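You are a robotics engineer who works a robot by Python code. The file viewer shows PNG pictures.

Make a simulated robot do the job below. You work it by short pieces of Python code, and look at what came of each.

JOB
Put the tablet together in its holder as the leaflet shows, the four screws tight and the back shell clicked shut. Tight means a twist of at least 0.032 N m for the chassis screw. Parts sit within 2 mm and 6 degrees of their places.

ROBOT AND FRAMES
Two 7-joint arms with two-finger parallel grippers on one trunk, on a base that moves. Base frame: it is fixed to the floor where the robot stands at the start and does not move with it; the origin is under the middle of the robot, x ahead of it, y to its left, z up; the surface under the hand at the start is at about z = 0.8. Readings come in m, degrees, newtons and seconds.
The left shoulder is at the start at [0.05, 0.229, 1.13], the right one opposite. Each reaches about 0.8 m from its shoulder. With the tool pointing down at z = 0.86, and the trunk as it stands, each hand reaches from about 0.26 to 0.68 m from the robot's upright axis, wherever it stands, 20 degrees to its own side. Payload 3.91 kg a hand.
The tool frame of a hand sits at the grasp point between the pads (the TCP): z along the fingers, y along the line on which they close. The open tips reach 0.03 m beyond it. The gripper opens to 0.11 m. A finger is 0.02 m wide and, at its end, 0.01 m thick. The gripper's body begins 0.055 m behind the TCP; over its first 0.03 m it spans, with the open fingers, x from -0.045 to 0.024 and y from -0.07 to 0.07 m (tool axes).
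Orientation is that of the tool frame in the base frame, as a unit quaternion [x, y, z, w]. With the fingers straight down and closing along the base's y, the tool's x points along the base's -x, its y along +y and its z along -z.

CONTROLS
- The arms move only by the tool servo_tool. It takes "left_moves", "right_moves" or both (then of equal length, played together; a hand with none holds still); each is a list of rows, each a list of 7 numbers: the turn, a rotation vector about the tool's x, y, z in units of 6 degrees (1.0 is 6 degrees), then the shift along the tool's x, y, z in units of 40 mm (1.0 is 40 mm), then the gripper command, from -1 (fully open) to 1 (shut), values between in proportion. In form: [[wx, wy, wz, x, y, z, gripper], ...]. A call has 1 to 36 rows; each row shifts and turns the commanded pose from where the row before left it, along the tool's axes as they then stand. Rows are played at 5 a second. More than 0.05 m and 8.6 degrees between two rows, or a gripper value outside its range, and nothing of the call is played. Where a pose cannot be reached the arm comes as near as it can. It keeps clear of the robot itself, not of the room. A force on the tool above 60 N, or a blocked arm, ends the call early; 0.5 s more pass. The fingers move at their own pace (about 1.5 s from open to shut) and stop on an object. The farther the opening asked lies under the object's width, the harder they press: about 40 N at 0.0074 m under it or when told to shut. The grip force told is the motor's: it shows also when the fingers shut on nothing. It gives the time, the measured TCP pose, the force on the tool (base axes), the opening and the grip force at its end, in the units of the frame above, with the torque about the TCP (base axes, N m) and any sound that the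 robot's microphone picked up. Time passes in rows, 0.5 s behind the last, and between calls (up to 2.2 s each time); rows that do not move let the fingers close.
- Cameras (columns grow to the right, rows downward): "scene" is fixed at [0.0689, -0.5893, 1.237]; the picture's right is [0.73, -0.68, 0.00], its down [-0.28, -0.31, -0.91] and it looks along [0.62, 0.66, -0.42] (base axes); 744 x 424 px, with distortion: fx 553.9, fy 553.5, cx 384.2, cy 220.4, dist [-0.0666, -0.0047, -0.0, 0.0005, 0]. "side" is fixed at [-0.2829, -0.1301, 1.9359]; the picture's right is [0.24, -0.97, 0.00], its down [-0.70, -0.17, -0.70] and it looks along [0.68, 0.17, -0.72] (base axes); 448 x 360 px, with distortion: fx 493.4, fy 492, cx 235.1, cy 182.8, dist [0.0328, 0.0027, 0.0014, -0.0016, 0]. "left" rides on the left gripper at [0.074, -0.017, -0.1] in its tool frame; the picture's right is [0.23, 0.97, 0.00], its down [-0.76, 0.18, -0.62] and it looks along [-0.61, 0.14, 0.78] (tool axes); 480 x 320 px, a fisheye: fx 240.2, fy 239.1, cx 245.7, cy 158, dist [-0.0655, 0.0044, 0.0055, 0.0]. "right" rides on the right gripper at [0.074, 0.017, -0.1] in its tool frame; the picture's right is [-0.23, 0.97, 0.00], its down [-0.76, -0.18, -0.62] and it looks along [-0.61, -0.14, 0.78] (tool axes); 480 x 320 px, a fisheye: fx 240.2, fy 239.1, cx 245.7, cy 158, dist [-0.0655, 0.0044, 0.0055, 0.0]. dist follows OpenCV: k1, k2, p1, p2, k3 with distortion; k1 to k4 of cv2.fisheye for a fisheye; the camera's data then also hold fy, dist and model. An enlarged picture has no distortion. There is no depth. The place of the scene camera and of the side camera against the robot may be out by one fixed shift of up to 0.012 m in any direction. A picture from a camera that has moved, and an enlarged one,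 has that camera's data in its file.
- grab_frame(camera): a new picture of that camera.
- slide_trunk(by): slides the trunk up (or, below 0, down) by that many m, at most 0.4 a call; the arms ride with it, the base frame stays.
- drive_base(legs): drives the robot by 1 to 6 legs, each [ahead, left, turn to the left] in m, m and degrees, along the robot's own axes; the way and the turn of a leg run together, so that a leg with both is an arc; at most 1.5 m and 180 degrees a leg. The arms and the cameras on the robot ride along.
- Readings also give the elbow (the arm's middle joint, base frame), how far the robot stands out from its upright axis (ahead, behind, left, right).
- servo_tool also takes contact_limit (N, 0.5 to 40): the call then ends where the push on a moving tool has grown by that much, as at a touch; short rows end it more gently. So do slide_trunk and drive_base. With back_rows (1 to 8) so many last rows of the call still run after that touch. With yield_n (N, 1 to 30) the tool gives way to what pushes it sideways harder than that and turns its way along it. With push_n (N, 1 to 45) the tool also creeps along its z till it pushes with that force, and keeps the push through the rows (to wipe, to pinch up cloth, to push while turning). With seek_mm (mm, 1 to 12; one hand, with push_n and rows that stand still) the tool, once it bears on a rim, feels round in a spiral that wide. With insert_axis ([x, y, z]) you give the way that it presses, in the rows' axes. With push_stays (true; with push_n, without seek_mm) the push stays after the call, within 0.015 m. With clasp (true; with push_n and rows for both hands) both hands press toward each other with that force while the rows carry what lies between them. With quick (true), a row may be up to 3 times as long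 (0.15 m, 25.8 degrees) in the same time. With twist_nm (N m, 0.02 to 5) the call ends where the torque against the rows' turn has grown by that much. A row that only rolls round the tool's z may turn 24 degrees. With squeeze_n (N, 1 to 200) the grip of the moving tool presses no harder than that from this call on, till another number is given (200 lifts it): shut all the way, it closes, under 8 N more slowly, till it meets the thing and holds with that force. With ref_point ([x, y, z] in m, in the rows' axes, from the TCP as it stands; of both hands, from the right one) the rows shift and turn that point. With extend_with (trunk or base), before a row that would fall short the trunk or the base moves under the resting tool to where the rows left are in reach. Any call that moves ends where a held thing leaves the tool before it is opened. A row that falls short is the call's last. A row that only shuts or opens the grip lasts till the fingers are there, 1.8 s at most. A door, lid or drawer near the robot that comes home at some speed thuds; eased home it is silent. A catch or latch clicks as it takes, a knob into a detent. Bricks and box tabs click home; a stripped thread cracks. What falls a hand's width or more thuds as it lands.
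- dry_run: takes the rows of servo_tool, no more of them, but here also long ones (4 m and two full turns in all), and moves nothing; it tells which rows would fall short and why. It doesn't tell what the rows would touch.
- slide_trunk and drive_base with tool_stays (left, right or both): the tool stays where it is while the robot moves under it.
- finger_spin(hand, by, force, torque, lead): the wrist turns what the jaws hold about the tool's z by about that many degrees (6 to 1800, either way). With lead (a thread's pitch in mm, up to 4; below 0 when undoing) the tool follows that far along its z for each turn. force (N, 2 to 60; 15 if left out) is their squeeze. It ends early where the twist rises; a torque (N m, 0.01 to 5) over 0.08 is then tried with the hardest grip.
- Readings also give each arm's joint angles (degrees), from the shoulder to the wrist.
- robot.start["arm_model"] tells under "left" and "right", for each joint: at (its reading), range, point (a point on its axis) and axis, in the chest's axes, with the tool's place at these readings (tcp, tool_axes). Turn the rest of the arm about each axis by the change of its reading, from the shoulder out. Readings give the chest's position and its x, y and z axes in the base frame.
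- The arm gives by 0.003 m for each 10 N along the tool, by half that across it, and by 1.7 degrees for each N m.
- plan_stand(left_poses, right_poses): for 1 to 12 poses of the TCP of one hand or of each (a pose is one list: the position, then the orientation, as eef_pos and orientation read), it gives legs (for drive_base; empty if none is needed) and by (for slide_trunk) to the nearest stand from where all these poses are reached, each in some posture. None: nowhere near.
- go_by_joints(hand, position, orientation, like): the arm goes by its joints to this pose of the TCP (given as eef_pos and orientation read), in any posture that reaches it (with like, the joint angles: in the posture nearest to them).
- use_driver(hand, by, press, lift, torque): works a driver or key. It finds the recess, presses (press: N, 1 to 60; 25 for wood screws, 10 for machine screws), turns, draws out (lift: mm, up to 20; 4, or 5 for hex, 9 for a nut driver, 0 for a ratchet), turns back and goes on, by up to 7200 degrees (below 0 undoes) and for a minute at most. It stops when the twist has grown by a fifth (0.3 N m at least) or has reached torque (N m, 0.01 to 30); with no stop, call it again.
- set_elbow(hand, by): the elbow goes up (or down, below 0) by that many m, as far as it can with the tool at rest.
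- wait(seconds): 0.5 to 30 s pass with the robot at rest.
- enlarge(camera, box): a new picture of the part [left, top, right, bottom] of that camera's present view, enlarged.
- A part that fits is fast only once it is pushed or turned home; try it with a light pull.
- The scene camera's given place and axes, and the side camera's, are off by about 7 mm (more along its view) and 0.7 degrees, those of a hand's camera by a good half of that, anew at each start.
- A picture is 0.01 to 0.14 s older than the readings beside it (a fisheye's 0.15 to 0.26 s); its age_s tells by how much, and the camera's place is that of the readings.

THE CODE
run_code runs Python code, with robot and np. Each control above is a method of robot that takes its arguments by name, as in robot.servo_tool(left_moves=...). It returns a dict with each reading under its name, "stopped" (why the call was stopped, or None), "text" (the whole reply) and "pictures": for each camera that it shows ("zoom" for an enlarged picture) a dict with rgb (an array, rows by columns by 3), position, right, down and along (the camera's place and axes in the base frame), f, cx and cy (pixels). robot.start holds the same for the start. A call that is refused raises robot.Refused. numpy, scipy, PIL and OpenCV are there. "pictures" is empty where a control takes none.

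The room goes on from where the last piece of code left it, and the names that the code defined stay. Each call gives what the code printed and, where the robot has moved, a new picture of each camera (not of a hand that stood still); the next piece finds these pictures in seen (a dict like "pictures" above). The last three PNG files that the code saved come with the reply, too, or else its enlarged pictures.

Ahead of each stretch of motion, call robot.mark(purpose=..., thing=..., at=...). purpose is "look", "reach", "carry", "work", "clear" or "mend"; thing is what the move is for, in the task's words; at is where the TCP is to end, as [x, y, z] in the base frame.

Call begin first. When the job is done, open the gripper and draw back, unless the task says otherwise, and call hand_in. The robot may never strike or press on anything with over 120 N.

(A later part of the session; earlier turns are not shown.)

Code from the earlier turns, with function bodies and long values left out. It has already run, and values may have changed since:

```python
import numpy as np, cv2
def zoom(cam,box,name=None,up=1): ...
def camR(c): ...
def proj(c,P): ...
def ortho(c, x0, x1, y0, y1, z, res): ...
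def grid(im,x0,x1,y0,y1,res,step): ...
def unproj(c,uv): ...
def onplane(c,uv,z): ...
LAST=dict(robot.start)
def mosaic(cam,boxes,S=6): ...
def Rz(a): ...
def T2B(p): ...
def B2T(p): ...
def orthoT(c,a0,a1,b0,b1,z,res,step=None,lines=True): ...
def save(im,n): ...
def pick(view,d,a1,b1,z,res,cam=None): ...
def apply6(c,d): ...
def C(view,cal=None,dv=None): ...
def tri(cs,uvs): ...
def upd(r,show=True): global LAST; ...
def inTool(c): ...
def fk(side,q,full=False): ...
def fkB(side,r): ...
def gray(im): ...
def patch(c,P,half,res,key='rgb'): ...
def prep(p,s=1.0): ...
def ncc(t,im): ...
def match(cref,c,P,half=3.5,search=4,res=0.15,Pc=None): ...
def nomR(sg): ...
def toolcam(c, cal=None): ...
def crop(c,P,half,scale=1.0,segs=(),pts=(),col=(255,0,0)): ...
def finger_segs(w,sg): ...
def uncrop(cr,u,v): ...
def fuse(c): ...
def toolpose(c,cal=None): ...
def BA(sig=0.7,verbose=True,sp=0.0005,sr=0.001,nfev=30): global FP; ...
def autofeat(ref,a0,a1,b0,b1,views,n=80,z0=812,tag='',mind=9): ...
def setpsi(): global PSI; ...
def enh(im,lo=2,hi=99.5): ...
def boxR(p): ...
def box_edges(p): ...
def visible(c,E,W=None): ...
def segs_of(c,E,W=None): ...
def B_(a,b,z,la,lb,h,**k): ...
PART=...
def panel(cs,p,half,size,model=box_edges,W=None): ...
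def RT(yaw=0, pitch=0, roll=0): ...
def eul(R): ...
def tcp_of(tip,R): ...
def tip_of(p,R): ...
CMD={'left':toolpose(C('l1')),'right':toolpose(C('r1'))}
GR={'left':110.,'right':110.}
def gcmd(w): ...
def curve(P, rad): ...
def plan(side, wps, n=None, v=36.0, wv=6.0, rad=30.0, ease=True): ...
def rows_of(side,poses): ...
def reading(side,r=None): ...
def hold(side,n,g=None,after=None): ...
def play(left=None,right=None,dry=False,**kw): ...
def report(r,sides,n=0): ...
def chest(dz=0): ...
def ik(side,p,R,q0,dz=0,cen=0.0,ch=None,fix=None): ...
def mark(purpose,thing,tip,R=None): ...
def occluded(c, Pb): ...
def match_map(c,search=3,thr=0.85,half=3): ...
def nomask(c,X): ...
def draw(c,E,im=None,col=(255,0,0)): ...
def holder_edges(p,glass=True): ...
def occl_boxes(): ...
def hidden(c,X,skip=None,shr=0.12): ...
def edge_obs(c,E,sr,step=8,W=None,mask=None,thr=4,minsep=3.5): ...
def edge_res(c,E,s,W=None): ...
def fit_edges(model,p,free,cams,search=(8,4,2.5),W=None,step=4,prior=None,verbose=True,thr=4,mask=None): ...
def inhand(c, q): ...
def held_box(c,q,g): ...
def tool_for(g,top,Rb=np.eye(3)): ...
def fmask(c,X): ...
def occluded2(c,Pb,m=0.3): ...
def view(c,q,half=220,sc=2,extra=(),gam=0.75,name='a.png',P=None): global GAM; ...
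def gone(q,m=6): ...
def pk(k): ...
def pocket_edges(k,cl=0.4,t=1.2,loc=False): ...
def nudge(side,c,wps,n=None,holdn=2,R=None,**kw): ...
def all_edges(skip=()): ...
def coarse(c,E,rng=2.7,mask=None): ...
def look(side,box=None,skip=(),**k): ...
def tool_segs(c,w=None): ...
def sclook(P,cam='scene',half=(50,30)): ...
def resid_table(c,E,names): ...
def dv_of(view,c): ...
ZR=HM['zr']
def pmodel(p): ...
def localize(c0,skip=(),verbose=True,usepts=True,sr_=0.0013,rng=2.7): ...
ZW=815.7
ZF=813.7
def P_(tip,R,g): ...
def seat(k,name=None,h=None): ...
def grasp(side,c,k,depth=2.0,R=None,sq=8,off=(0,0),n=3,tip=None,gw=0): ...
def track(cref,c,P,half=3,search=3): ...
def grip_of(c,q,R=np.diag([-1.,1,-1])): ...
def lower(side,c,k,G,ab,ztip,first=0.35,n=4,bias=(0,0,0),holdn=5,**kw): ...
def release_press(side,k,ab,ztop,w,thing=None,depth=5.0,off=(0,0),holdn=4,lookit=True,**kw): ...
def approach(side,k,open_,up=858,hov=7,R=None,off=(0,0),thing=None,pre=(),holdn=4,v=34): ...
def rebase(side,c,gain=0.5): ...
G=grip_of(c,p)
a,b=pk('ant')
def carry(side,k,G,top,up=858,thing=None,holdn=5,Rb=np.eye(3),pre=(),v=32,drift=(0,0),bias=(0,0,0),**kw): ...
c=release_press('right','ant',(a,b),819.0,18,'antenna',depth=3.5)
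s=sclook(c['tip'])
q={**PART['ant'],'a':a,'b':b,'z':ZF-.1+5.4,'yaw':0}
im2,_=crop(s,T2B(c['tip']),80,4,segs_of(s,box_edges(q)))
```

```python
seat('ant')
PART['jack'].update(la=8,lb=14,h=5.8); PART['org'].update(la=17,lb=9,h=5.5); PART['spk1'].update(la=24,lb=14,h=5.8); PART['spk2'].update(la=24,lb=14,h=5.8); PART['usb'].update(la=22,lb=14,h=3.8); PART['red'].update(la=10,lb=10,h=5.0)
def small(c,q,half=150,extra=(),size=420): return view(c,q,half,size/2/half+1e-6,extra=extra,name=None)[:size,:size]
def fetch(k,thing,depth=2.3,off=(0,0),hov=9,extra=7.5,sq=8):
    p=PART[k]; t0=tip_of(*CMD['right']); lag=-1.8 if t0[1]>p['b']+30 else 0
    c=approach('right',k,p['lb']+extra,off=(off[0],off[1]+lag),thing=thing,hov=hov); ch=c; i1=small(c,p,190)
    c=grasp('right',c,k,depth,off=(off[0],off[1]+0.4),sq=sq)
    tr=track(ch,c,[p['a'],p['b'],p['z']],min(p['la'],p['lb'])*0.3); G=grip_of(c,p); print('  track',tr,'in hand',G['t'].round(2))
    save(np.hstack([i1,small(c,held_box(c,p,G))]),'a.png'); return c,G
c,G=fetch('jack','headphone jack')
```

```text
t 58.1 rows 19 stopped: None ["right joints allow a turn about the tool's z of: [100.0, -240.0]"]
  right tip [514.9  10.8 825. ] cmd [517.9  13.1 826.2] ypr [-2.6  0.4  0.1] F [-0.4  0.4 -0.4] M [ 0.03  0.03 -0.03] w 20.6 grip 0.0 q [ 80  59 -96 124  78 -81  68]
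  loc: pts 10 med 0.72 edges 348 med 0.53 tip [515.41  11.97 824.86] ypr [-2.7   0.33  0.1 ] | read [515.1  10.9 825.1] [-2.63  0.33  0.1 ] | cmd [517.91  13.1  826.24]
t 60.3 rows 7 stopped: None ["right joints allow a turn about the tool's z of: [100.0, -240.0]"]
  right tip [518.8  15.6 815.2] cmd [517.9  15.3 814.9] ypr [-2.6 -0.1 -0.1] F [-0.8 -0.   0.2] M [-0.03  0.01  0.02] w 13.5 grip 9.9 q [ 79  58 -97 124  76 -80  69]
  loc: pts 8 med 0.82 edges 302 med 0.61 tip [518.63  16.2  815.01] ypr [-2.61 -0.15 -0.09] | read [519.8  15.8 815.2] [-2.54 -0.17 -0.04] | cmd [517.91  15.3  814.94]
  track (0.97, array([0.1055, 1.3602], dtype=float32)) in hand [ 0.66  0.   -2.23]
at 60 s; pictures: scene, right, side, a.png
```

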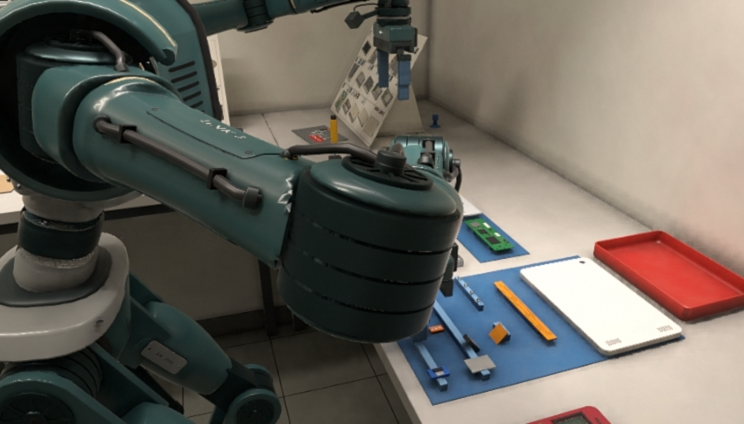

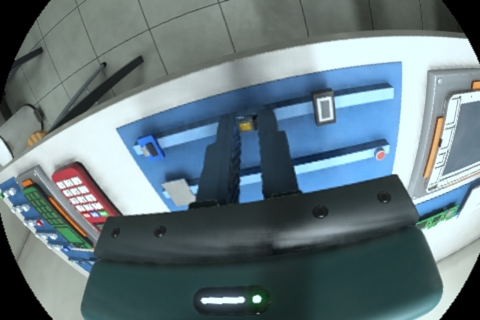

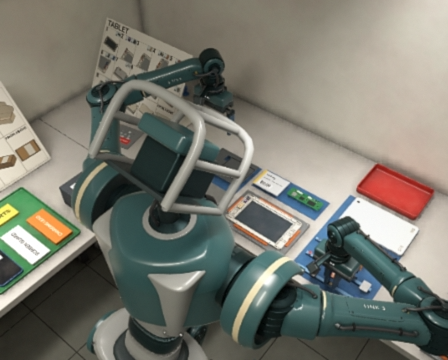

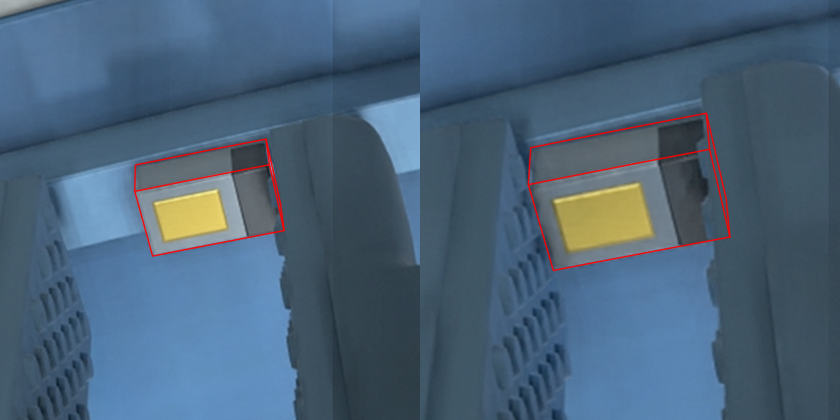

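```python
def deliver(c,k,G,thing,pocket=None,drift=(0,0),bias=(-.8,.6,-1.2),up=858,pre=(),ztip=818.5):
    pocket=pocket or k; PART[k]['held']=1; rebase('right',c); a,b=pk(pocket)
    c,q=carry('right',k,G,[a,b,ZW+3.2+PART[k]['h']],thing=thing,drift=drift,bias=bias,up=up,pre=pre); i1=small(c,q,190,[pocket_edges(pocket)])
    f=fit_edges(box_edges,q,['a','b'],[c],search=(5,3),mask=fmask,verbose=False); print('  slip',round(f['a']-q['a'],2),round(f['b']-q['b'],2))
    if abs(f['a']-q['a'])>0.7 or LAST['right_width']*1e3<PART[k]['lb']-2: save(i1,'a.png'); return c,q
    c,q=lower('right',c,k,G,(a,b),ztip,bias=(0,0,-0.4))
    save(np.hstack([i1,small(c,q,150,[pocket_edges(pocket)])]),'a.png'); return c,q
c,q=deliver(c,'jack',G,'headphone jack')
```

```text
t 64.6 rows 21 stopped: None ["right joints allow a turn about the tool's z of: [100.0, -260.0]"]
  right tip [540.1 373.4 821.2] cmd [538.8 373.4 821.3] ypr [0.1 0.3 0.2] F [-0.   0.3 -0.3] M [ 0.    0.02 -0.02] w 13.5 grip 10.1 q [ 79 -10 -95  77  80 -84  87]
  loc: pts 23 med 0.56 edges 373 med 0.35 tip [539.64 373.5  821.03] ypr [0.08 0.17 0.2 ] | read [539.9 373.2 821. ] [0.12 0.19 0.16] | cmd [538.77 373.4  821.27]
  part off by [0.08 0.69] foot z 817.46 yaw 0.08
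  slip 0.3 1.34
t 66.5 rows 9 stopped: None ["right joints allow a turn about the tool's z of: [100.0, -260.0]"]
  right tip [540.9 371.9 818.6] cmd [539.6 372.8 818.1] ypr [0.1 0.3 0.2] F [-0.4 -0.5  0.1] M [-0.01 -0.    0.03] w 13.5 grip 10.1 q [ 78  -9 -95  78  80 -84  87]
  loc: pts 20 med 0.37 edges 371 med 0.35 tip [539.59 372.41 818.37] ypr [0.09 0.18 0.23] | read [540.2 372.4 818.5] [0.12 0.2  0.21] | cmd [539.56 372.81 818.1 ]
  part off by [ 0.03 -0.4 ] foot z 814.80 yaw 0.09
at 67 s; pictures: scene, right, side, a.png
```

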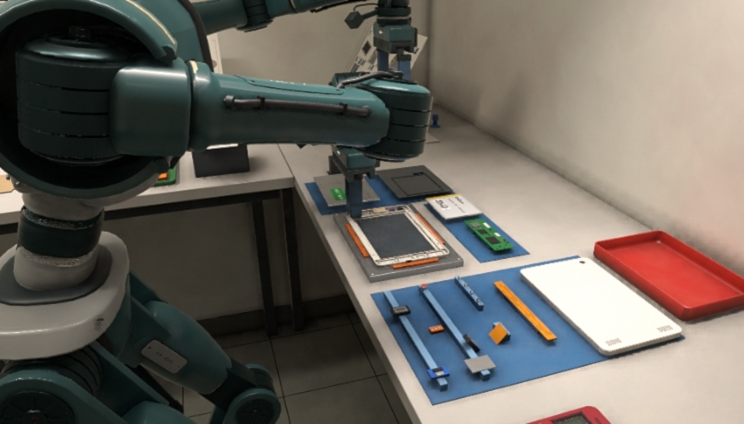

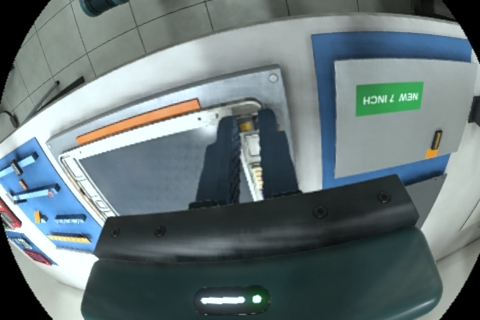

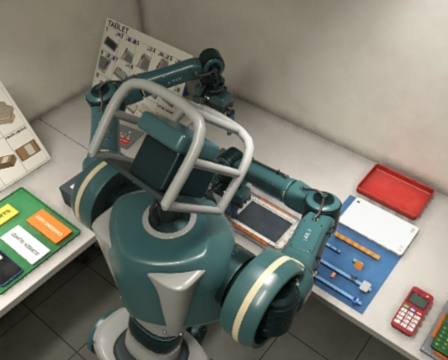

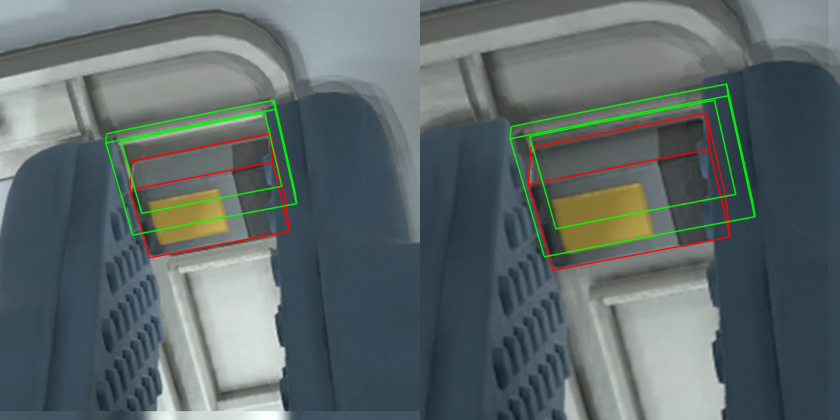

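```python
def finish(k,thing,pocket=None,extra=0.0,depth=3.5,off=(0,0)):
    pocket=pocket or k; a,b=pk(pocket); p=PART[k]; zt=ZF-.1+p['h']+extra
    c=release_press('right',k,(a,b),zt,p['lb']+5,thing,depth=depth,off=off)
    s=sclook(c['tip']); q={**p,'a':a,'b':b,'z':ZF-.1+p['h'],'yaw':0,'pitch':0,'roll':0}
    im2,_=crop(s,T2B(c['tip']),80,2.6,segs_of(s,box_edges(q))); save(im2,'s.png')
    ok=c['tip'][2]<max(zt,ZR)+0.8 and LAST['right_wrist_force'][2]>2; print('  pressed at %.2f, expected %.2f'%(c['tip'][2],zt),'OK' if ok else 'CHECK')
    if ok: seat(k,pocket)
    return c,ok
c,ok=finish('jack','headphone jack',depth=4.5)
if ok: c,G=fetch('org','orange button strip',off=(-1,0),hov=10)
```

```text
t 70.3 rows 12 stopped: None ["right joints allow a turn about the tool's z of: [100.0, -260.0]"]
  right tip [538.6 372.2 819.5] cmd [538.9 372.8 814.9] ypr [0.1 0.2 0.2] F [-0.9 -1.7  9.4] M [-0.02  0.01  0.  ] w 0.0 grip 18.3 q [ 78  -9 -95  78  80 -84  87]
  loc: pts 22 med 0.32 edges 357 med 0.32 tip [538.59 372.31 819.49] ypr [0.04 0.09 0.14] | read [538.5 372.2 819.6] [0.13 0.08 0.16] | cmd [538.91 372.8  814.9 ]
  pressed at 819.49, expected 819.40 OK
t 74.2 rows 19 stopped: None ["right joints allow a turn about the tool's z of: [110.0, -230.0]"]
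  right tip [551.7  24.2 818.8] cmd [550.6  25.  817. ] ypr [ 1.  -0.2  0. ] F [-0.5  0.3  0.6] M [-0.03 -0.01 -0.01] w 16.7 grip 0.1 q [ 79  54 -95 116  78 -80  62]
  loc: pts 11 med 0.56 edges 509 med 0.41 tip [552.07  23.78 818.18] ypr [ 1.01 -0.27  0.08] | read [551.9  23.8 817.8] [ 1.07 -0.33  0.09] | cmd [550.63  24.98 817.01]
t 76.6 rows 7 stopped: None ["right joints allow a turn about the tool's z of: [110.0, -230.0]"]
  right tip [551.5  26.5 804.6] cmd [550.6  27.2 804.7] ypr [ 1.   0.1 -0. ] F [-0.1 -0.6 -1.1] M [0.01 0.   0.  ] w 8.0 grip 17.5 q [ 78  52 -96 116  76 -79  63]
  loc: pts 7 med 0.71 edges 382 med 0.34 tip [551.07  26.99 804.9 ] ypr [ 0.95  0.22 -0.11] | read [551.4  26.4 804.3] [ 0.97  0.21 -0.09] | cmd [550.63  27.18 804.71]
  track (0.94, array([ 0.0784, -0.0799], dtype=float32)) in hand [-0.55  0.   -2.11]
at 77 s; pictures: scene, right, side, s.png, a.png
```

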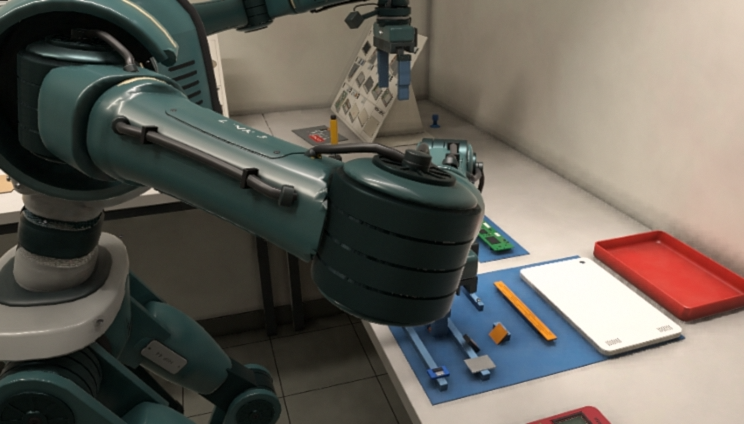

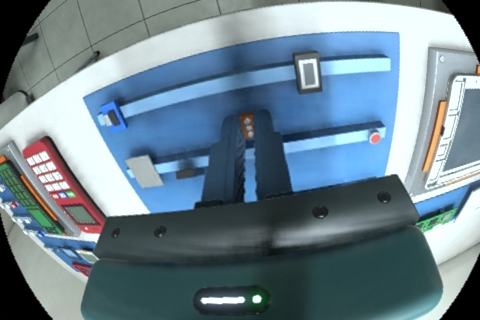

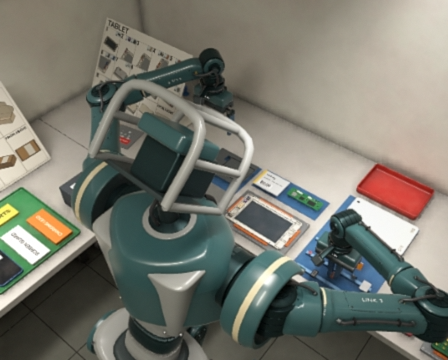

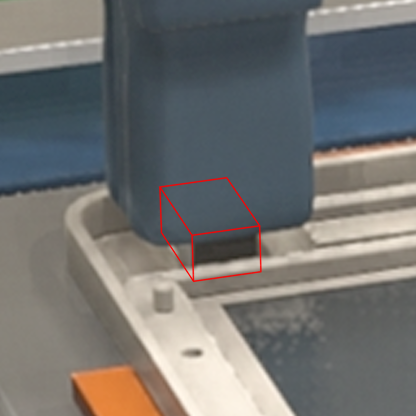

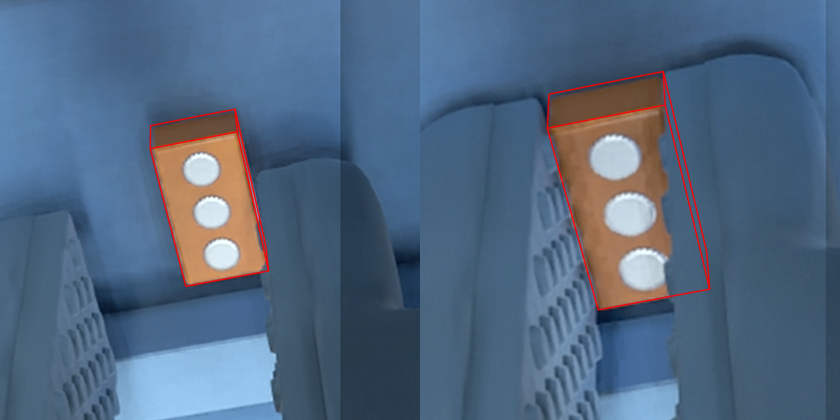

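```python
c,q=deliver(c,'org',G,'orange button strip',bias=(-.5,.3,-.3))
```

```text
t 80.9 rows 21 stopped: None ["right joints allow a turn about the tool's z of: [90.0, -250.0]"]
  right tip [557.7 375.1 822.7] cmd [559.1 373.1 822. ] ypr [0.  0.2 0.2] F [0.4 0.5 0.1] M [-0.04  0.   -0.04] w 8.0 grip 18.3 q [ 80 -10 -94  73  81 -85  84]
  loc: pts 24 med 0.26 edges 440 med 0.39 tip [557.43 375.05 822.17] ypr [-0.13  0.04  0.13] | read [557.9 375.4 821.6] [-0.05  0.07  0.17] | cmd [559.07 373.1  821.99]
  part off by [-2.14  2.24] foot z 818.78 yaw -0.13
  slip -0.08 -0.49
t 82.8 rows 9 stopped: None ["right joints allow a turn about the tool's z of: [90.0, -250.0]"]
  right tip [561.  372.  818.1] cmd [559.6 372.8 818.1] ypr [-0.1  0.   0.2] F [-0.7 -0.4  2.9] M [ 0.02  0.01 -0.05] w 8.0 grip 18.4 q [ 79 -10 -94  73  81 -84  83]
  loc: pts 21 med 0.30 edges 436 med 0.41 tip [560.53 372.26 818.82] ypr [-0.18 -0.    0.15] | read [561.3 372.2 818.2] [-0.11 -0.03  0.17] | cmd [559.57 372.81 818.1 ]
  part off by [ 0.96 -0.55] foot z 815.44 yaw -0.18
at 83 s; pictures: scene, right, side, a.png
```

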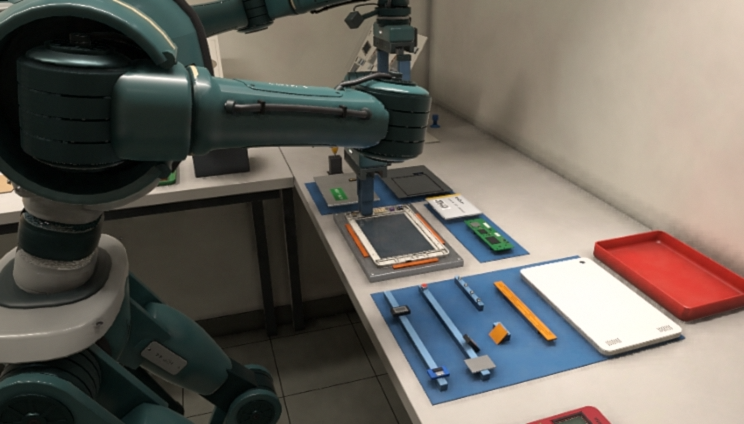

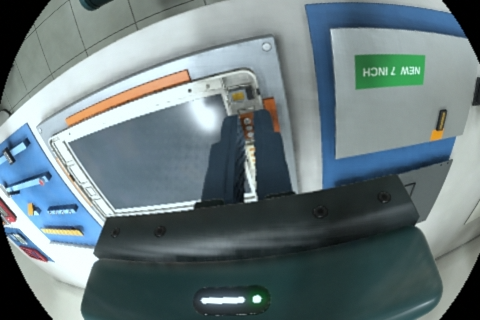

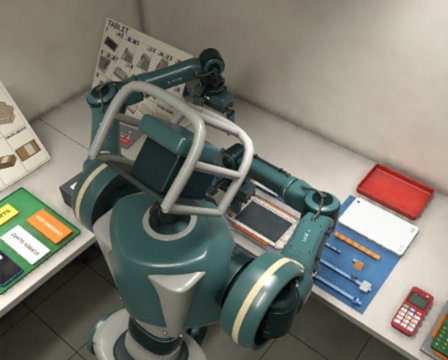

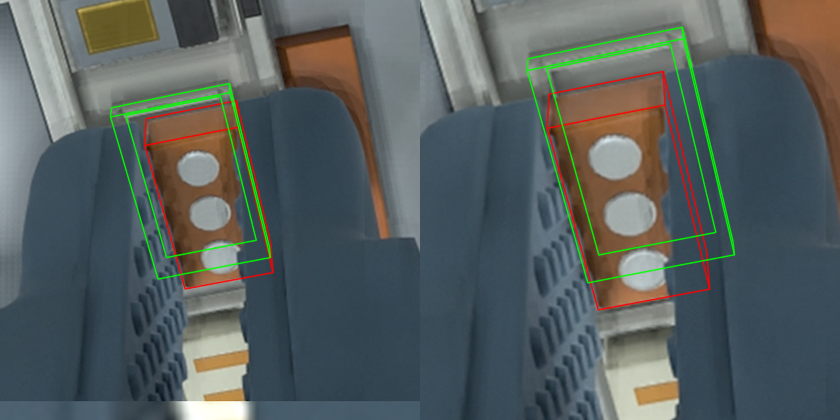

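```python
def ease(side,k,G,d,ab,lift=1.3,dz=0,holdn=5):
    t0=tip_of(*CMD[side]); R=CMD[side][1]; d=np.r_[d,0]; g=GR[side]
    pr=[P_(t0+d*.4+[0,0,lift],R,g),P_(t0+d+[0,0,lift],R,g),P_(t0+d+[0,0,dz],R,g)]; pr+=hold(side,holdn,after=pr)
    r=play(**{side:pr}); c=look(side); q=held_box(c,PART[k],G)
    print('  part off by',np.round([q['a']-ab[0],q['b']-ab[1]],2),'foot z %.2f'%(q['z']-q['h']),'yaw %.2f'%q['yaw']); return c,q
c,q=ease('right','org',G,(-0.8,0.3),pk('org'))
save(small(c,q,150,[pocket_edges('org')]),'a.png')
```

```text
t 84.5 rows 8 stopped: None ["right joints allow a turn about the tool's z of: [90.0, -250.0]"]
  right tip [559.1 371.9 818.5] cmd [558.8 373.1 818.1] ypr [-0.1  0.   0.2] F [0.3 0.3 3.3] M [0.04 0.01 0.01] w 8.0 grip 17.6 q [ 79 -10 -94  73  80 -84  84]
  loc: pts 21 med 0.22 edges 419 med 0.97 tip [559.75 372.32 818.23] ypr [-0.    0.    0.28] | read [558.9 371.8 818.1] [-0.08  0.1   0.25] | cmd [558.77 373.11 818.1 ]
  part off by [ 0.18 -0.49] foot z 814.85 yaw -0.00
at 85 s; pictures: scene, side, a.png
```

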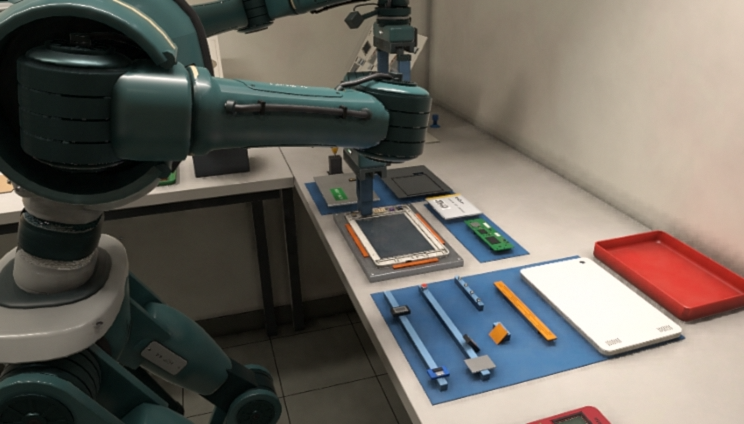

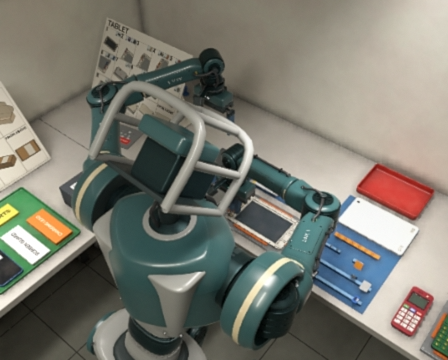

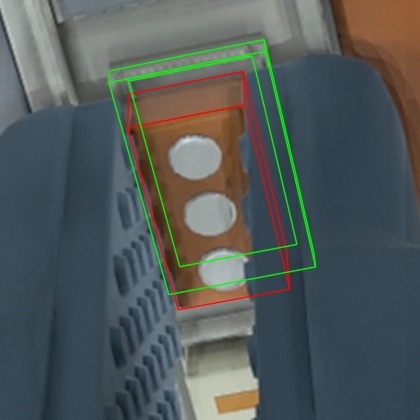

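```python
def fetch(k,thing,depth=2.3,off=(0,0),hov=9,extra=7.5,sq=8):
    p=PART[k]
    c=approach('right',k,p['lb']+extra,off=(off[0],off[1]-0.3),thing=thing,hov=hov); ch=c; i1=small(c,p,190)
    e=np.array([p['a']+off[0],p['b']+off[1]])-c['tip'][:2]
    c=grasp('right',c,k,depth,off=(off[0]-.15*e[0],off[1]-.15*e[1]+.2),sq=sq)
    tr=track(ch,c,[p['a'],p['b'],p['z']],min(p['la'],p['lb'])*0.35); G=grip_of(c,p); print('  track',tr,'in hand',G['t'].round(2))
    save(np.hstack([i1,small(c,held_box(c,p,G))]),'a.png'); return c,G
def lower(side,c,k,G,ab,ztip,first=0.35,n=4,bias=(0,0,0),holdn=5,gain=0.8,**kw):
    q=held_box(c,PART[k],G); d=np.array([ab[0]-q['a'],ab[1]-q['b'],0])*gain+np.array(bias)*[1,1,0]; t0=c['tip']; dz=ztip+bias[2]-t0[2]; rebase(side,c,0)
    pr=plan(side,[(t0+d+[0,0,dz*first],None,None),(t0+d+[0,0,dz],None,None)],n=n,rad=1.5); pr+=hold(side,holdn,after=pr)
    r=play(**{side:pr},**kw); c=look(side); q=held_box(c,PART[k],G)
    print('  part off by',np.round([q['a']-ab[0],q['b']-ab[1]],2),'foot z %.2f'%(q['z']-q['h']),'yaw %.2f'%q['yaw']); return c,q
c,ok=finish('org','orange button strip',extra=0.2)
if ok: c,G=fetch('red','red vibration motor',depth=2.1)
```

```text
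t 88.1 rows 12 stopped: None ["right joints allow a turn about the tool's z of: [90.0, -250.0]"]
  right tip [559.8 372.2 818.4] cmd [560.1 372.8 815.8] ypr [-0.2 -0.1  0.2] F [-0.2 -1.7  6.5] M [-0.03  0.03 -0.01] w 0.6 grip 0.0 q [ 79 -10 -95  73  81 -84  83]
  loc: pts 23 med 0.36 edges 436 med 0.38 tip [560.66 372.38 819.62] ypr [-0.17  0.02  0.1 ] | read [560.1 372.4 818. ] [-0.13  0.01  0.28] | cmd [560.12 372.8  815.8 ]
  pressed at 819.62, expected 819.30 OK
t 91.4 rows 16 stopped: None ["right joints allow a turn about the tool's z of: [100.0, -240.0]"]
  right tip [569.5 110.6 824.2] cmd [569.7 112.3 825.4] ypr [-0.  -0.2 -0.2] F [ 0.4  1.2 -0.7] M [ 0.01 -0.   -0.06] w 16.8 grip 0.0 q [ 80  37 -94 110  78 -83  73]
  loc: pts 10 med 0.43 edges 718 med 0.63 tip [569.28 111.07 824.82] ypr [-0.09 -0.11 -0.37] | read [569.8 111.1 824.1] [-0.06 -0.12 -0.17] | cmd [569.66 112.35 825.4 ]
t 93.6 rows 7 stopped: None ["right joints allow a turn about the tool's z of: [100.0, -240.0]"]
  right tip [570.1 112.7 814.1] cmd [569.6 112.6 814.3] ypr [ 0.1  0.1 -0. ] F [ 0.2  0.5 -0.4] M [-0.03  0.01 -0.02] w 8.7 grip 12.9 q [ 78  36 -95 108  78 -82  72]
  loc: pts 9 med 0.36 edges 674 med 0.64 tip [570.4  113.7  814.21] ypr [-0.09  0.08 -0.03] | read [570.3 113.6 814.3] [0.01 0.06 0.05] | cmd [569.6  112.61 814.3 ]
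  track (0.87, array([0.0169, 0.8712], dtype=float32)) in hand [ 0.75  0.   -2.18]
at 94 s; pictures: scene, right, side, s.png, a.png
```

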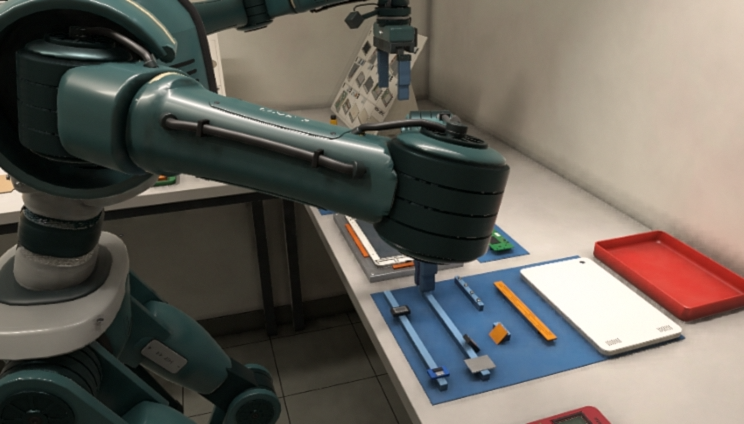

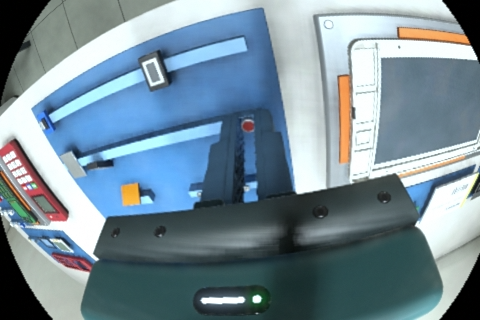

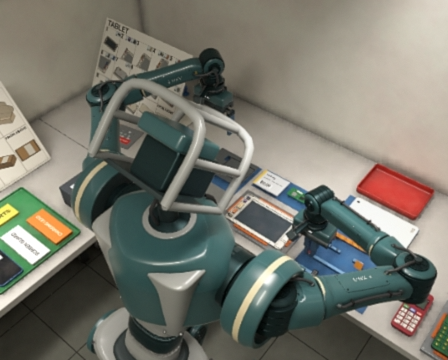

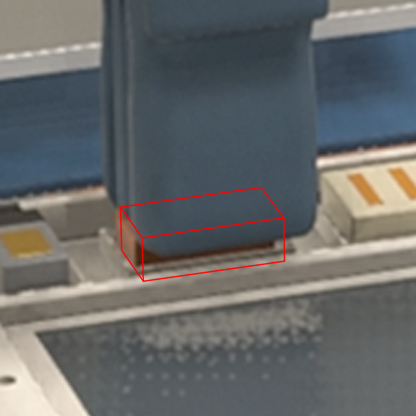

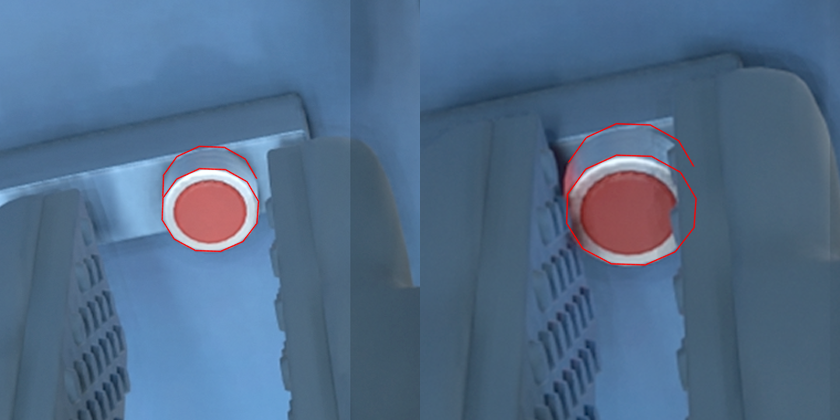

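```python
c,q=deliver(c,'red',G,'red vibration motor',bias=(0,0,-.3),up=845)
```

```text
t 96.1 rows 12 stopped: None ["right joints allow a turn about the tool's z of: [100.0, -240.0]"]
  right tip [599.4 195.9 821.6] cmd [598.3 194.8 821.4] ypr [ 0.1  0.1 -0. ] F [-0.5  0.4  0.3] M [-0.02 -0.01 -0.03] w 8.7 grip 13.3 q [ 80  21 -94  95  81 -84  75]
  loc: pts 8 med 0.32 edges 582 med 0.32 tip [598.64 195.66 822.13] ypr [-0.11  0.14  0.01] | read [599.2 195.7 821.7] [-0.02  0.07  0.04] | cmd [598.28 194.8  821.42]
  part off by [0.36 0.86] foot z 819.32 yaw -0.11
  slip 0.2 -0.13
t 98.0 rows 9 stopped: None ["right joints allow a turn about the tool's z of: [100.0, -240.0]"]
  right tip [598.6 194.3 817.4] cmd [598.3 195.  818.1] ypr [0.1 0.  0. ] F [0.4 0.5 2. ] M [-0.02  0.   -0.01] w 8.7 grip 13.0 q [ 80  21 -94  95  80 -83  75]
  loc: pts 6 med 1.92 edges 535 med 0.34 tip [598.27 194.32 818.81] ypr [-0.11  0.08 -0.01] | read [598.7 193.7 817.5] [ 0.01 -0.01  0.05] | cmd [598.35 194.97 818.1 ]
  part off by [-0.   -0.48] foot z 815.99 yaw -0.11
at 98 s; pictures: scene, right, side, a.png
```

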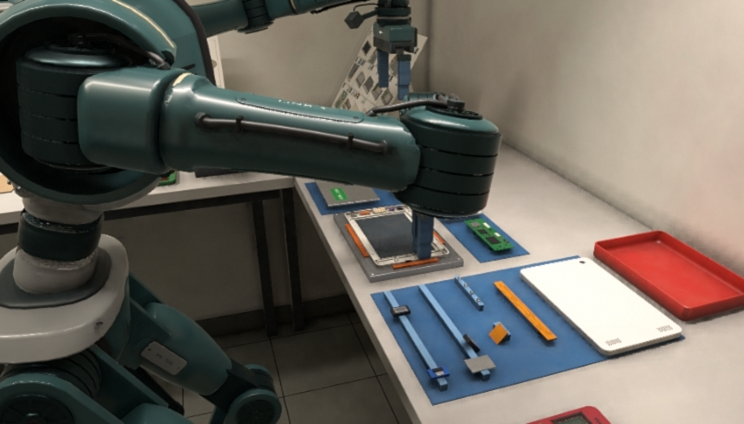

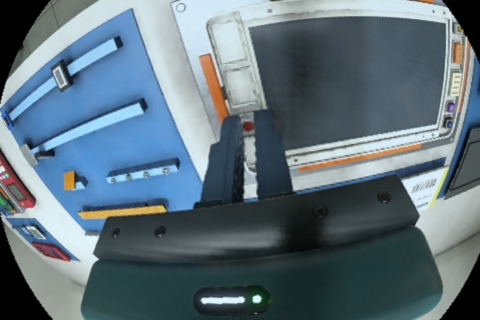

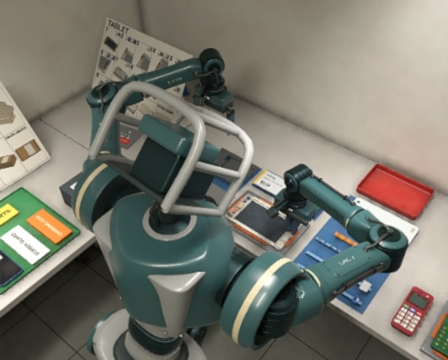

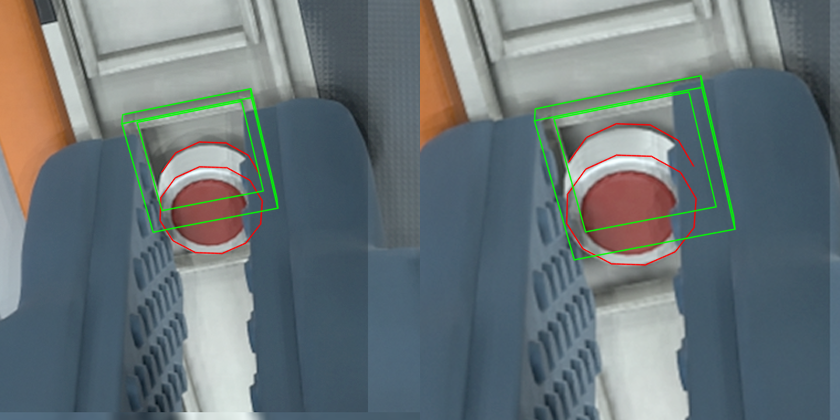

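```python
c,ok=finish('red','red vibration motor')
if ok: c,G=fetch('spk1','speaker',depth=2.2)
```

```text
t 101.5 rows 12 stopped: None ["right joints allow a turn about the tool's z of: [100.0, -240.0]"]
  right tip [597.4 194.1 818.9] cmd [597.5 194.8 815.1] ypr [0.1 0.  0. ] F [-0.9 -0.9  8.7] M [-0.04  0.09  0.01] w 0.0 grip 0.0 q [ 80  21 -95  95  80 -83  75]
  loc: pts 8 med 0.30 edges 539 med 0.33 tip [596.95 194.2  819.09] ypr [-0.06  0.05 -0.  ] | read [598.2 194.  818.5] [ 0.02 -0.05  0.08] | cmd [597.53 194.8  815.1 ]
  pressed at 819.09, expected 818.60 OK
t 104.2 rows 13 stopped: None ["right joints allow a turn about the tool's z of: [100.0, -250.0]"]
  right tip [517.6  64.1 825.8] cmd [517.7  66.8 826.3] ypr [0.1 0.2 0.1] F [ 0.4 -0.4 -0.2] M [-0.01 -0.    0.01] w 21.6 grip 0.1 q [ 79  49 -96 123  76 -82  74]
  loc: pts 8 med 1.06 edges 334 med 0.52 tip [517.23  63.97 825.11] ypr [0.08 0.17 0.21] | read [517.5  64.4 825.3] [0.05 0.15 0.09] | cmd [517.73  66.8  826.28]
t 106.4 rows 7 stopped: None ["right joints allow a turn about the tool's z of: [100.0, -250.0]"]
  right tip [519.7  67.3 815. ] cmd [517.7  66.8 815.1] ypr [0.1 0.2 0.1] F [-1.   0.8  0.1] M [-0.01  0.02  0.01] w 13.4 grip 10.9 q [ 78  48 -96 122  75 -82  74]
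  loc: pts 3 med 1.29 edges 230 med 0.58 tip [519.01  67.75 814.8 ] ypr [0.1  0.15 0.17] | read [519.7  67.4 814.9] [0.1  0.17 0.05] | cmd [517.65  66.83 815.08]
  track (0.99, array([-0.2235,  0.639 ], dtype=float32)) in hand [ 1.29  0.   -2.47]
at 106 s; pictures: scene, right, side, s.png, a.png
```

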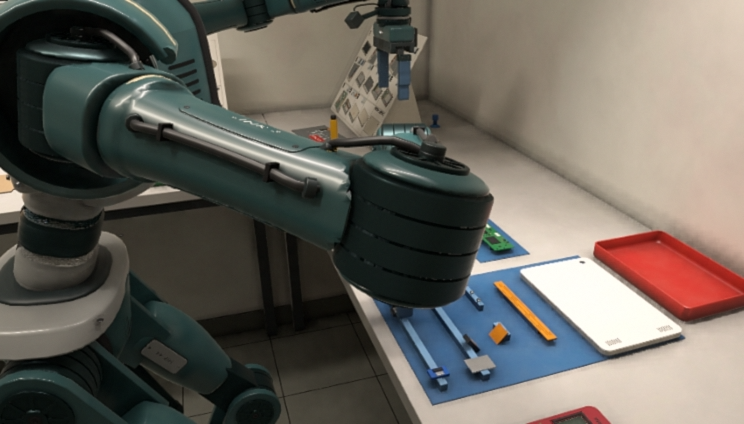

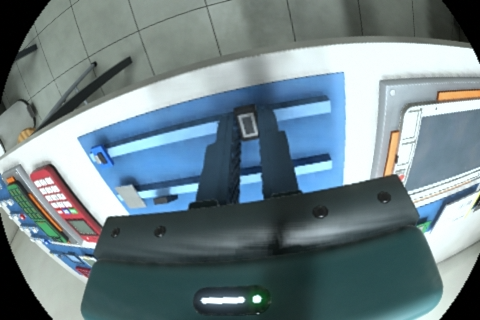

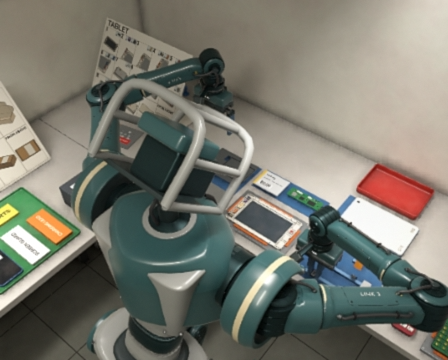

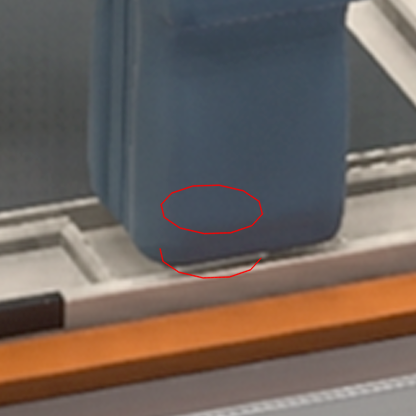

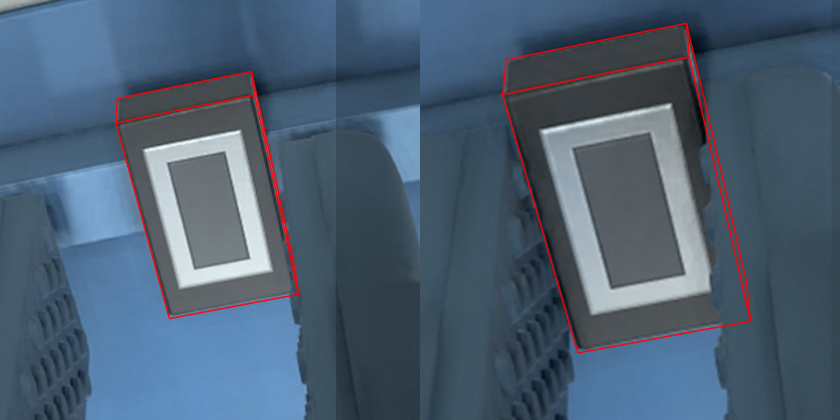

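```python
def deliver(c,k,G,thing,pocket=None,drift=(0,0),bias=(-.3,0,-.3),up=850,pre=(),ztip=818.5):
    pocket=pocket or k; PART[k]['held']=1; rebase('right',c); a,b=pk(pocket)
    c,q=carry('right',k,G,[a,b,ZW+3.2+PART[k]['h']],thing=thing,drift=drift,bias=bias,up=up,pre=pre); i1=small(c,q,220,[pocket_edges(pocket)])
    f=fit_edges(box_edges,q,['a','b'],[c],search=(5,3),mask=fmask,verbose=False); print('  slip',round(f['a']-q['a'],2),round(f['b']-q['b'],2))
    if abs(f['a']-q['a'])>0.7 or LAST['right_width']*1e3<PART[k]['lb']-2: save(i1,'a.png'); return c,q
    c,q=lower('right',c,k,G,(a,b),ztip,bias=(-.1,0.35,-0.4))
    save(np.hstack([i1,small(c,q,170,[pocket_edges(pocket)])]),'a.png'); return c,q
G['t'][0]+=0.15
c,q=deliver(c,'spk1',G,'speaker',pocket='spkF')
```

```text
t 109.3 rows 14 stopped: None ["right joints allow a turn about the tool's z of: [100.0, -240.0]"]
  right tip [622.9 197.2 821.7] cmd [623.7 194.8 821.9] ypr [-0.  -0.  -0.2] F [0.1 0.2 0.1] M [-0.01 -0.    0.  ] w 13.4 grip 10.8 q [ 80  19 -93  89  80 -84  70]
  loc: pts 5 med 0.36 edges 627 med 0.39 tip [622.03 197.2  822.87] ypr [-0.   -0.08 -0.29] | read [623.  196.9 822. ] [-0.04 -0.06 -0.15] | cmd [623.65 194.8  821.93]
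  part off by [-1.93  2.41] foot z 819.54 yaw -0.00
  slip 0.32 -0.05
t 111.2 rows 9 stopped: None ["right joints allow a turn about the tool's z of: [100.0, -240.0]"]
  right tip [625.8 194.1 817.9] cmd [623.5 195.6 818.1] ypr [-0.  -0.  -0.2] F [-0.1 -0.4  2. ] M [-0.02 -0.04 -0.01] w 13.4 grip 10.7 q [ 79  19 -93  88  80 -83  70]
  loc: pts 2 med 0.61 edges 600 med 0.33 tip [624.28 194.21 819.1 ] ypr [ 0.02 -0.13 -0.28] | read [626.  193.7 818. ] [ 0.04 -0.11 -0.21] | cmd [623.47 195.62 818.1 ]
  part off by [ 0.32 -0.58] foot z 815.77 yaw 0.02
at 111 s; pictures: scene, right, side, a.png
```

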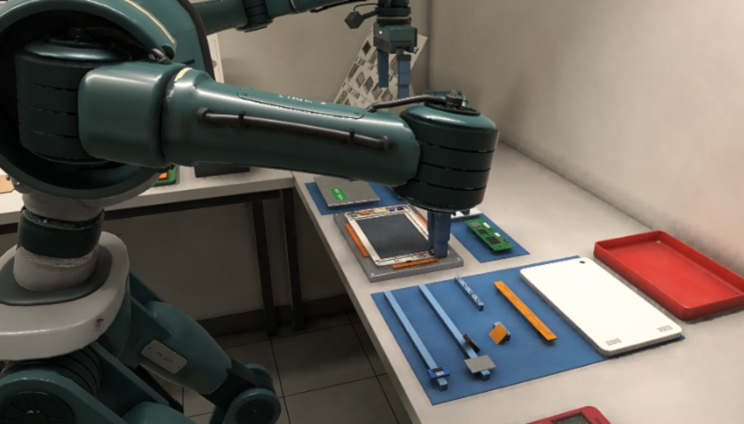

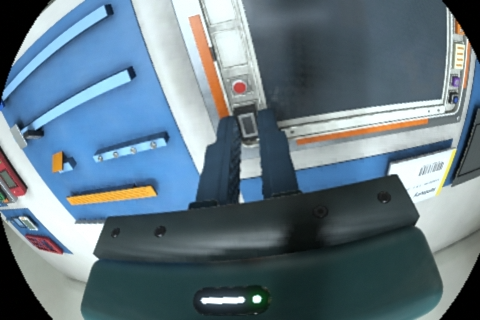

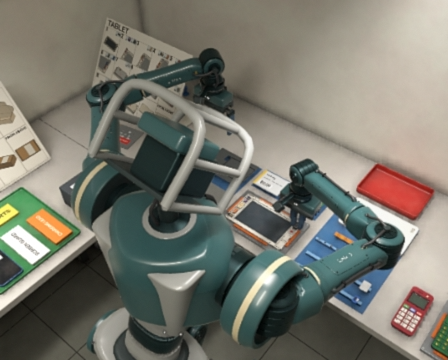

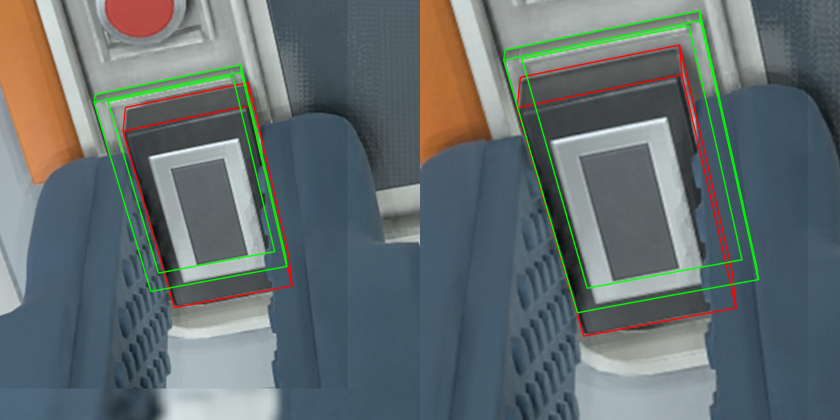

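```python
c,ok=finish('spk1','speaker',pocket='spkF',extra=0.1)
p=PART['spk2']
p=fit_edges(box_edges,p,['a','b','z','yaw','pitch','roll'],[C(v) for v in('sc1','r0','r1','r2','si1','l0')],search=(4,3,2),mask=lambda c,X:hidden(c,X,skip='spk2')); PART['spk2']=p
Rs=RT(p['yaw'],p['pitch'],0); nrm=-B2T(Rs[:,2])/1e3; ce=np.array([p['a'],p['b'],p['z']]); print(nrm)
t0=tip_of(*CMD['right'])
pr=plan('right',[([t0[0],t0[1],858],None,None),(ce+nrm*45+[0,0,14],Rs,21.5),(ce+nrm*9,Rs,21.5)],v=34,wv=7)
r=play(None,pr+[P_(ce-nrm*2,Rs,21.5)],dry=True)
print(ik('right',tcp_of(ce,Rs),Rs,np.array(LAST['right_joint angles']),dz=0.007,cen=1.0))
```

```text
t 115.3 rows 12 stopped: None ["right joints allow a turn about the tool's z of: [100.0, -240.0]"]
  right tip [623.7 193.2 818.9] cmd [622.5 194.8 816. ] ypr [-0.  -0.2 -0.2] F [ 0.9 -1.2  5.6] M [-0.07  0.02  0.02] w 0.0 grip 18.9 q [ 81  19 -94  89  81 -83  70]
  loc: pts 7 med 0.19 edges 674 med 0.50 tip [622.92 193.9  819.66] ypr [-0.02 -0.27 -0.26] | read [623.6 192.9 818.7] [-0.06 -0.23 -0.17] | cmd [622.51 194.8  816.  ]
  pressed at 819.66, expected 819.50 OK
{'a': 579.16, 'b': -21.81, 'z': 814.62, 'yaw': 0.31, 'pitch': 52.04, 'roll': 0.88, 'med': 0.48, 'n': 339}
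[0.7885 0.0043 0.6151]
15 rows: every row is in reach
(array([  78.9312,   23.7904, -110.8042,   46.8571,  118.737 , -113.5541,   21.3892]), np.float64(0.0068596306823804), np.float64(1.4459485104451772))
at 115 s; pictures: scene, right, side, s.png
```

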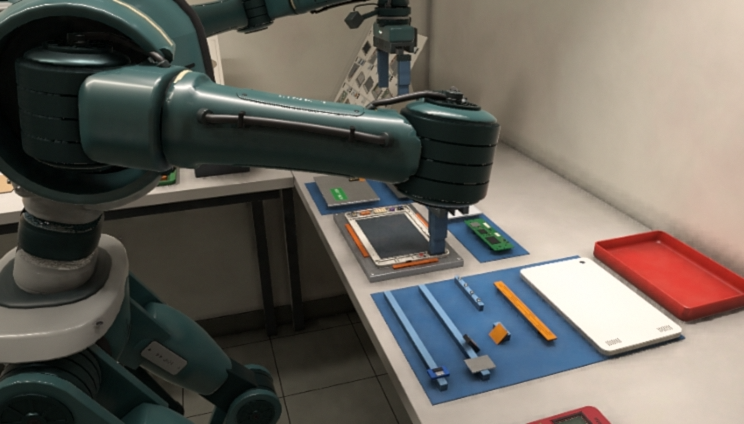

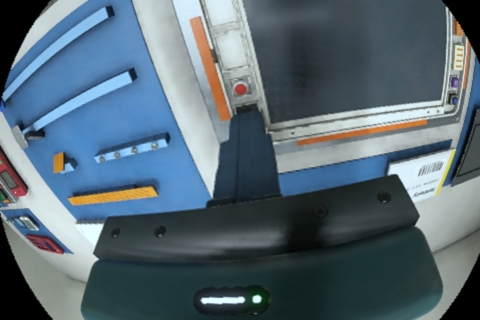

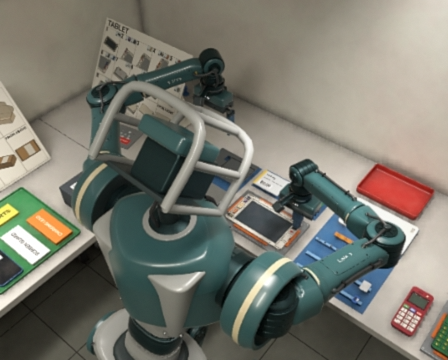

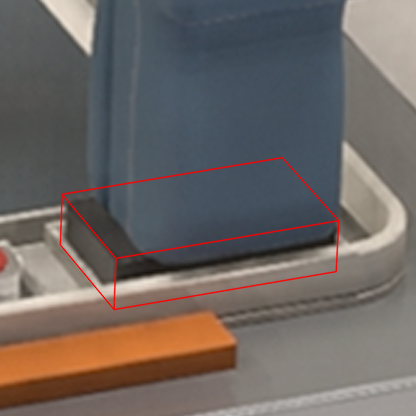

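```python
mark('reach','second speaker',ce,Rs)
pr+=hold('right',5,after=pr)
r=play(None,pr)
c=look('right',box=[116,20,428,200])
q=fit_edges(box_edges,p,['a','b','z','pitch','yaw'],[c]+[C(v) for v in('sc1','r0','r1','r2','si1')],search=(8,4,3,2),mask=fmask)
s=sclook(ce,half=(60,35)); GAM=.7
im2,_=crop(s,T2B(ce),150,2,tool_segs(c)); save(np.hstack([small(c,q,220,size=600),im2]),'a.png')
```

```text
t 119.3 rows 19 stopped: None ["right joints allow a turn about the tool's z of: [160.0, -190.0]"]
  right tip [588.4 -24.  823.2] cmd [586.3 -21.8 820.2] ypr [ 0.7 52.  -0.1] F [ 0.2 -0.4  0. ] M [ 0.   -0.01  0.03] w 21.6 grip 0.0 q [  86   20 -128   45  132 -110   16]
  loc: pts 11 med 0.50 edges 510 med 0.41 tip [588.27 -23.19 822.02] ypr [ 0.56 51.97 -0.14] | read [587.8 -24.2 822.4] [ 0.56 52.   -0.16] | cmd [586.25 -21.77 820.15]
{'a': 579.25, 'b': -21.77, 'z': 814.08, 'pitch': 53.28, 'yaw': 0.47, 'med': 0.59, 'n': 444}
at 119 s; pictures: scene, right, side, a.png
```

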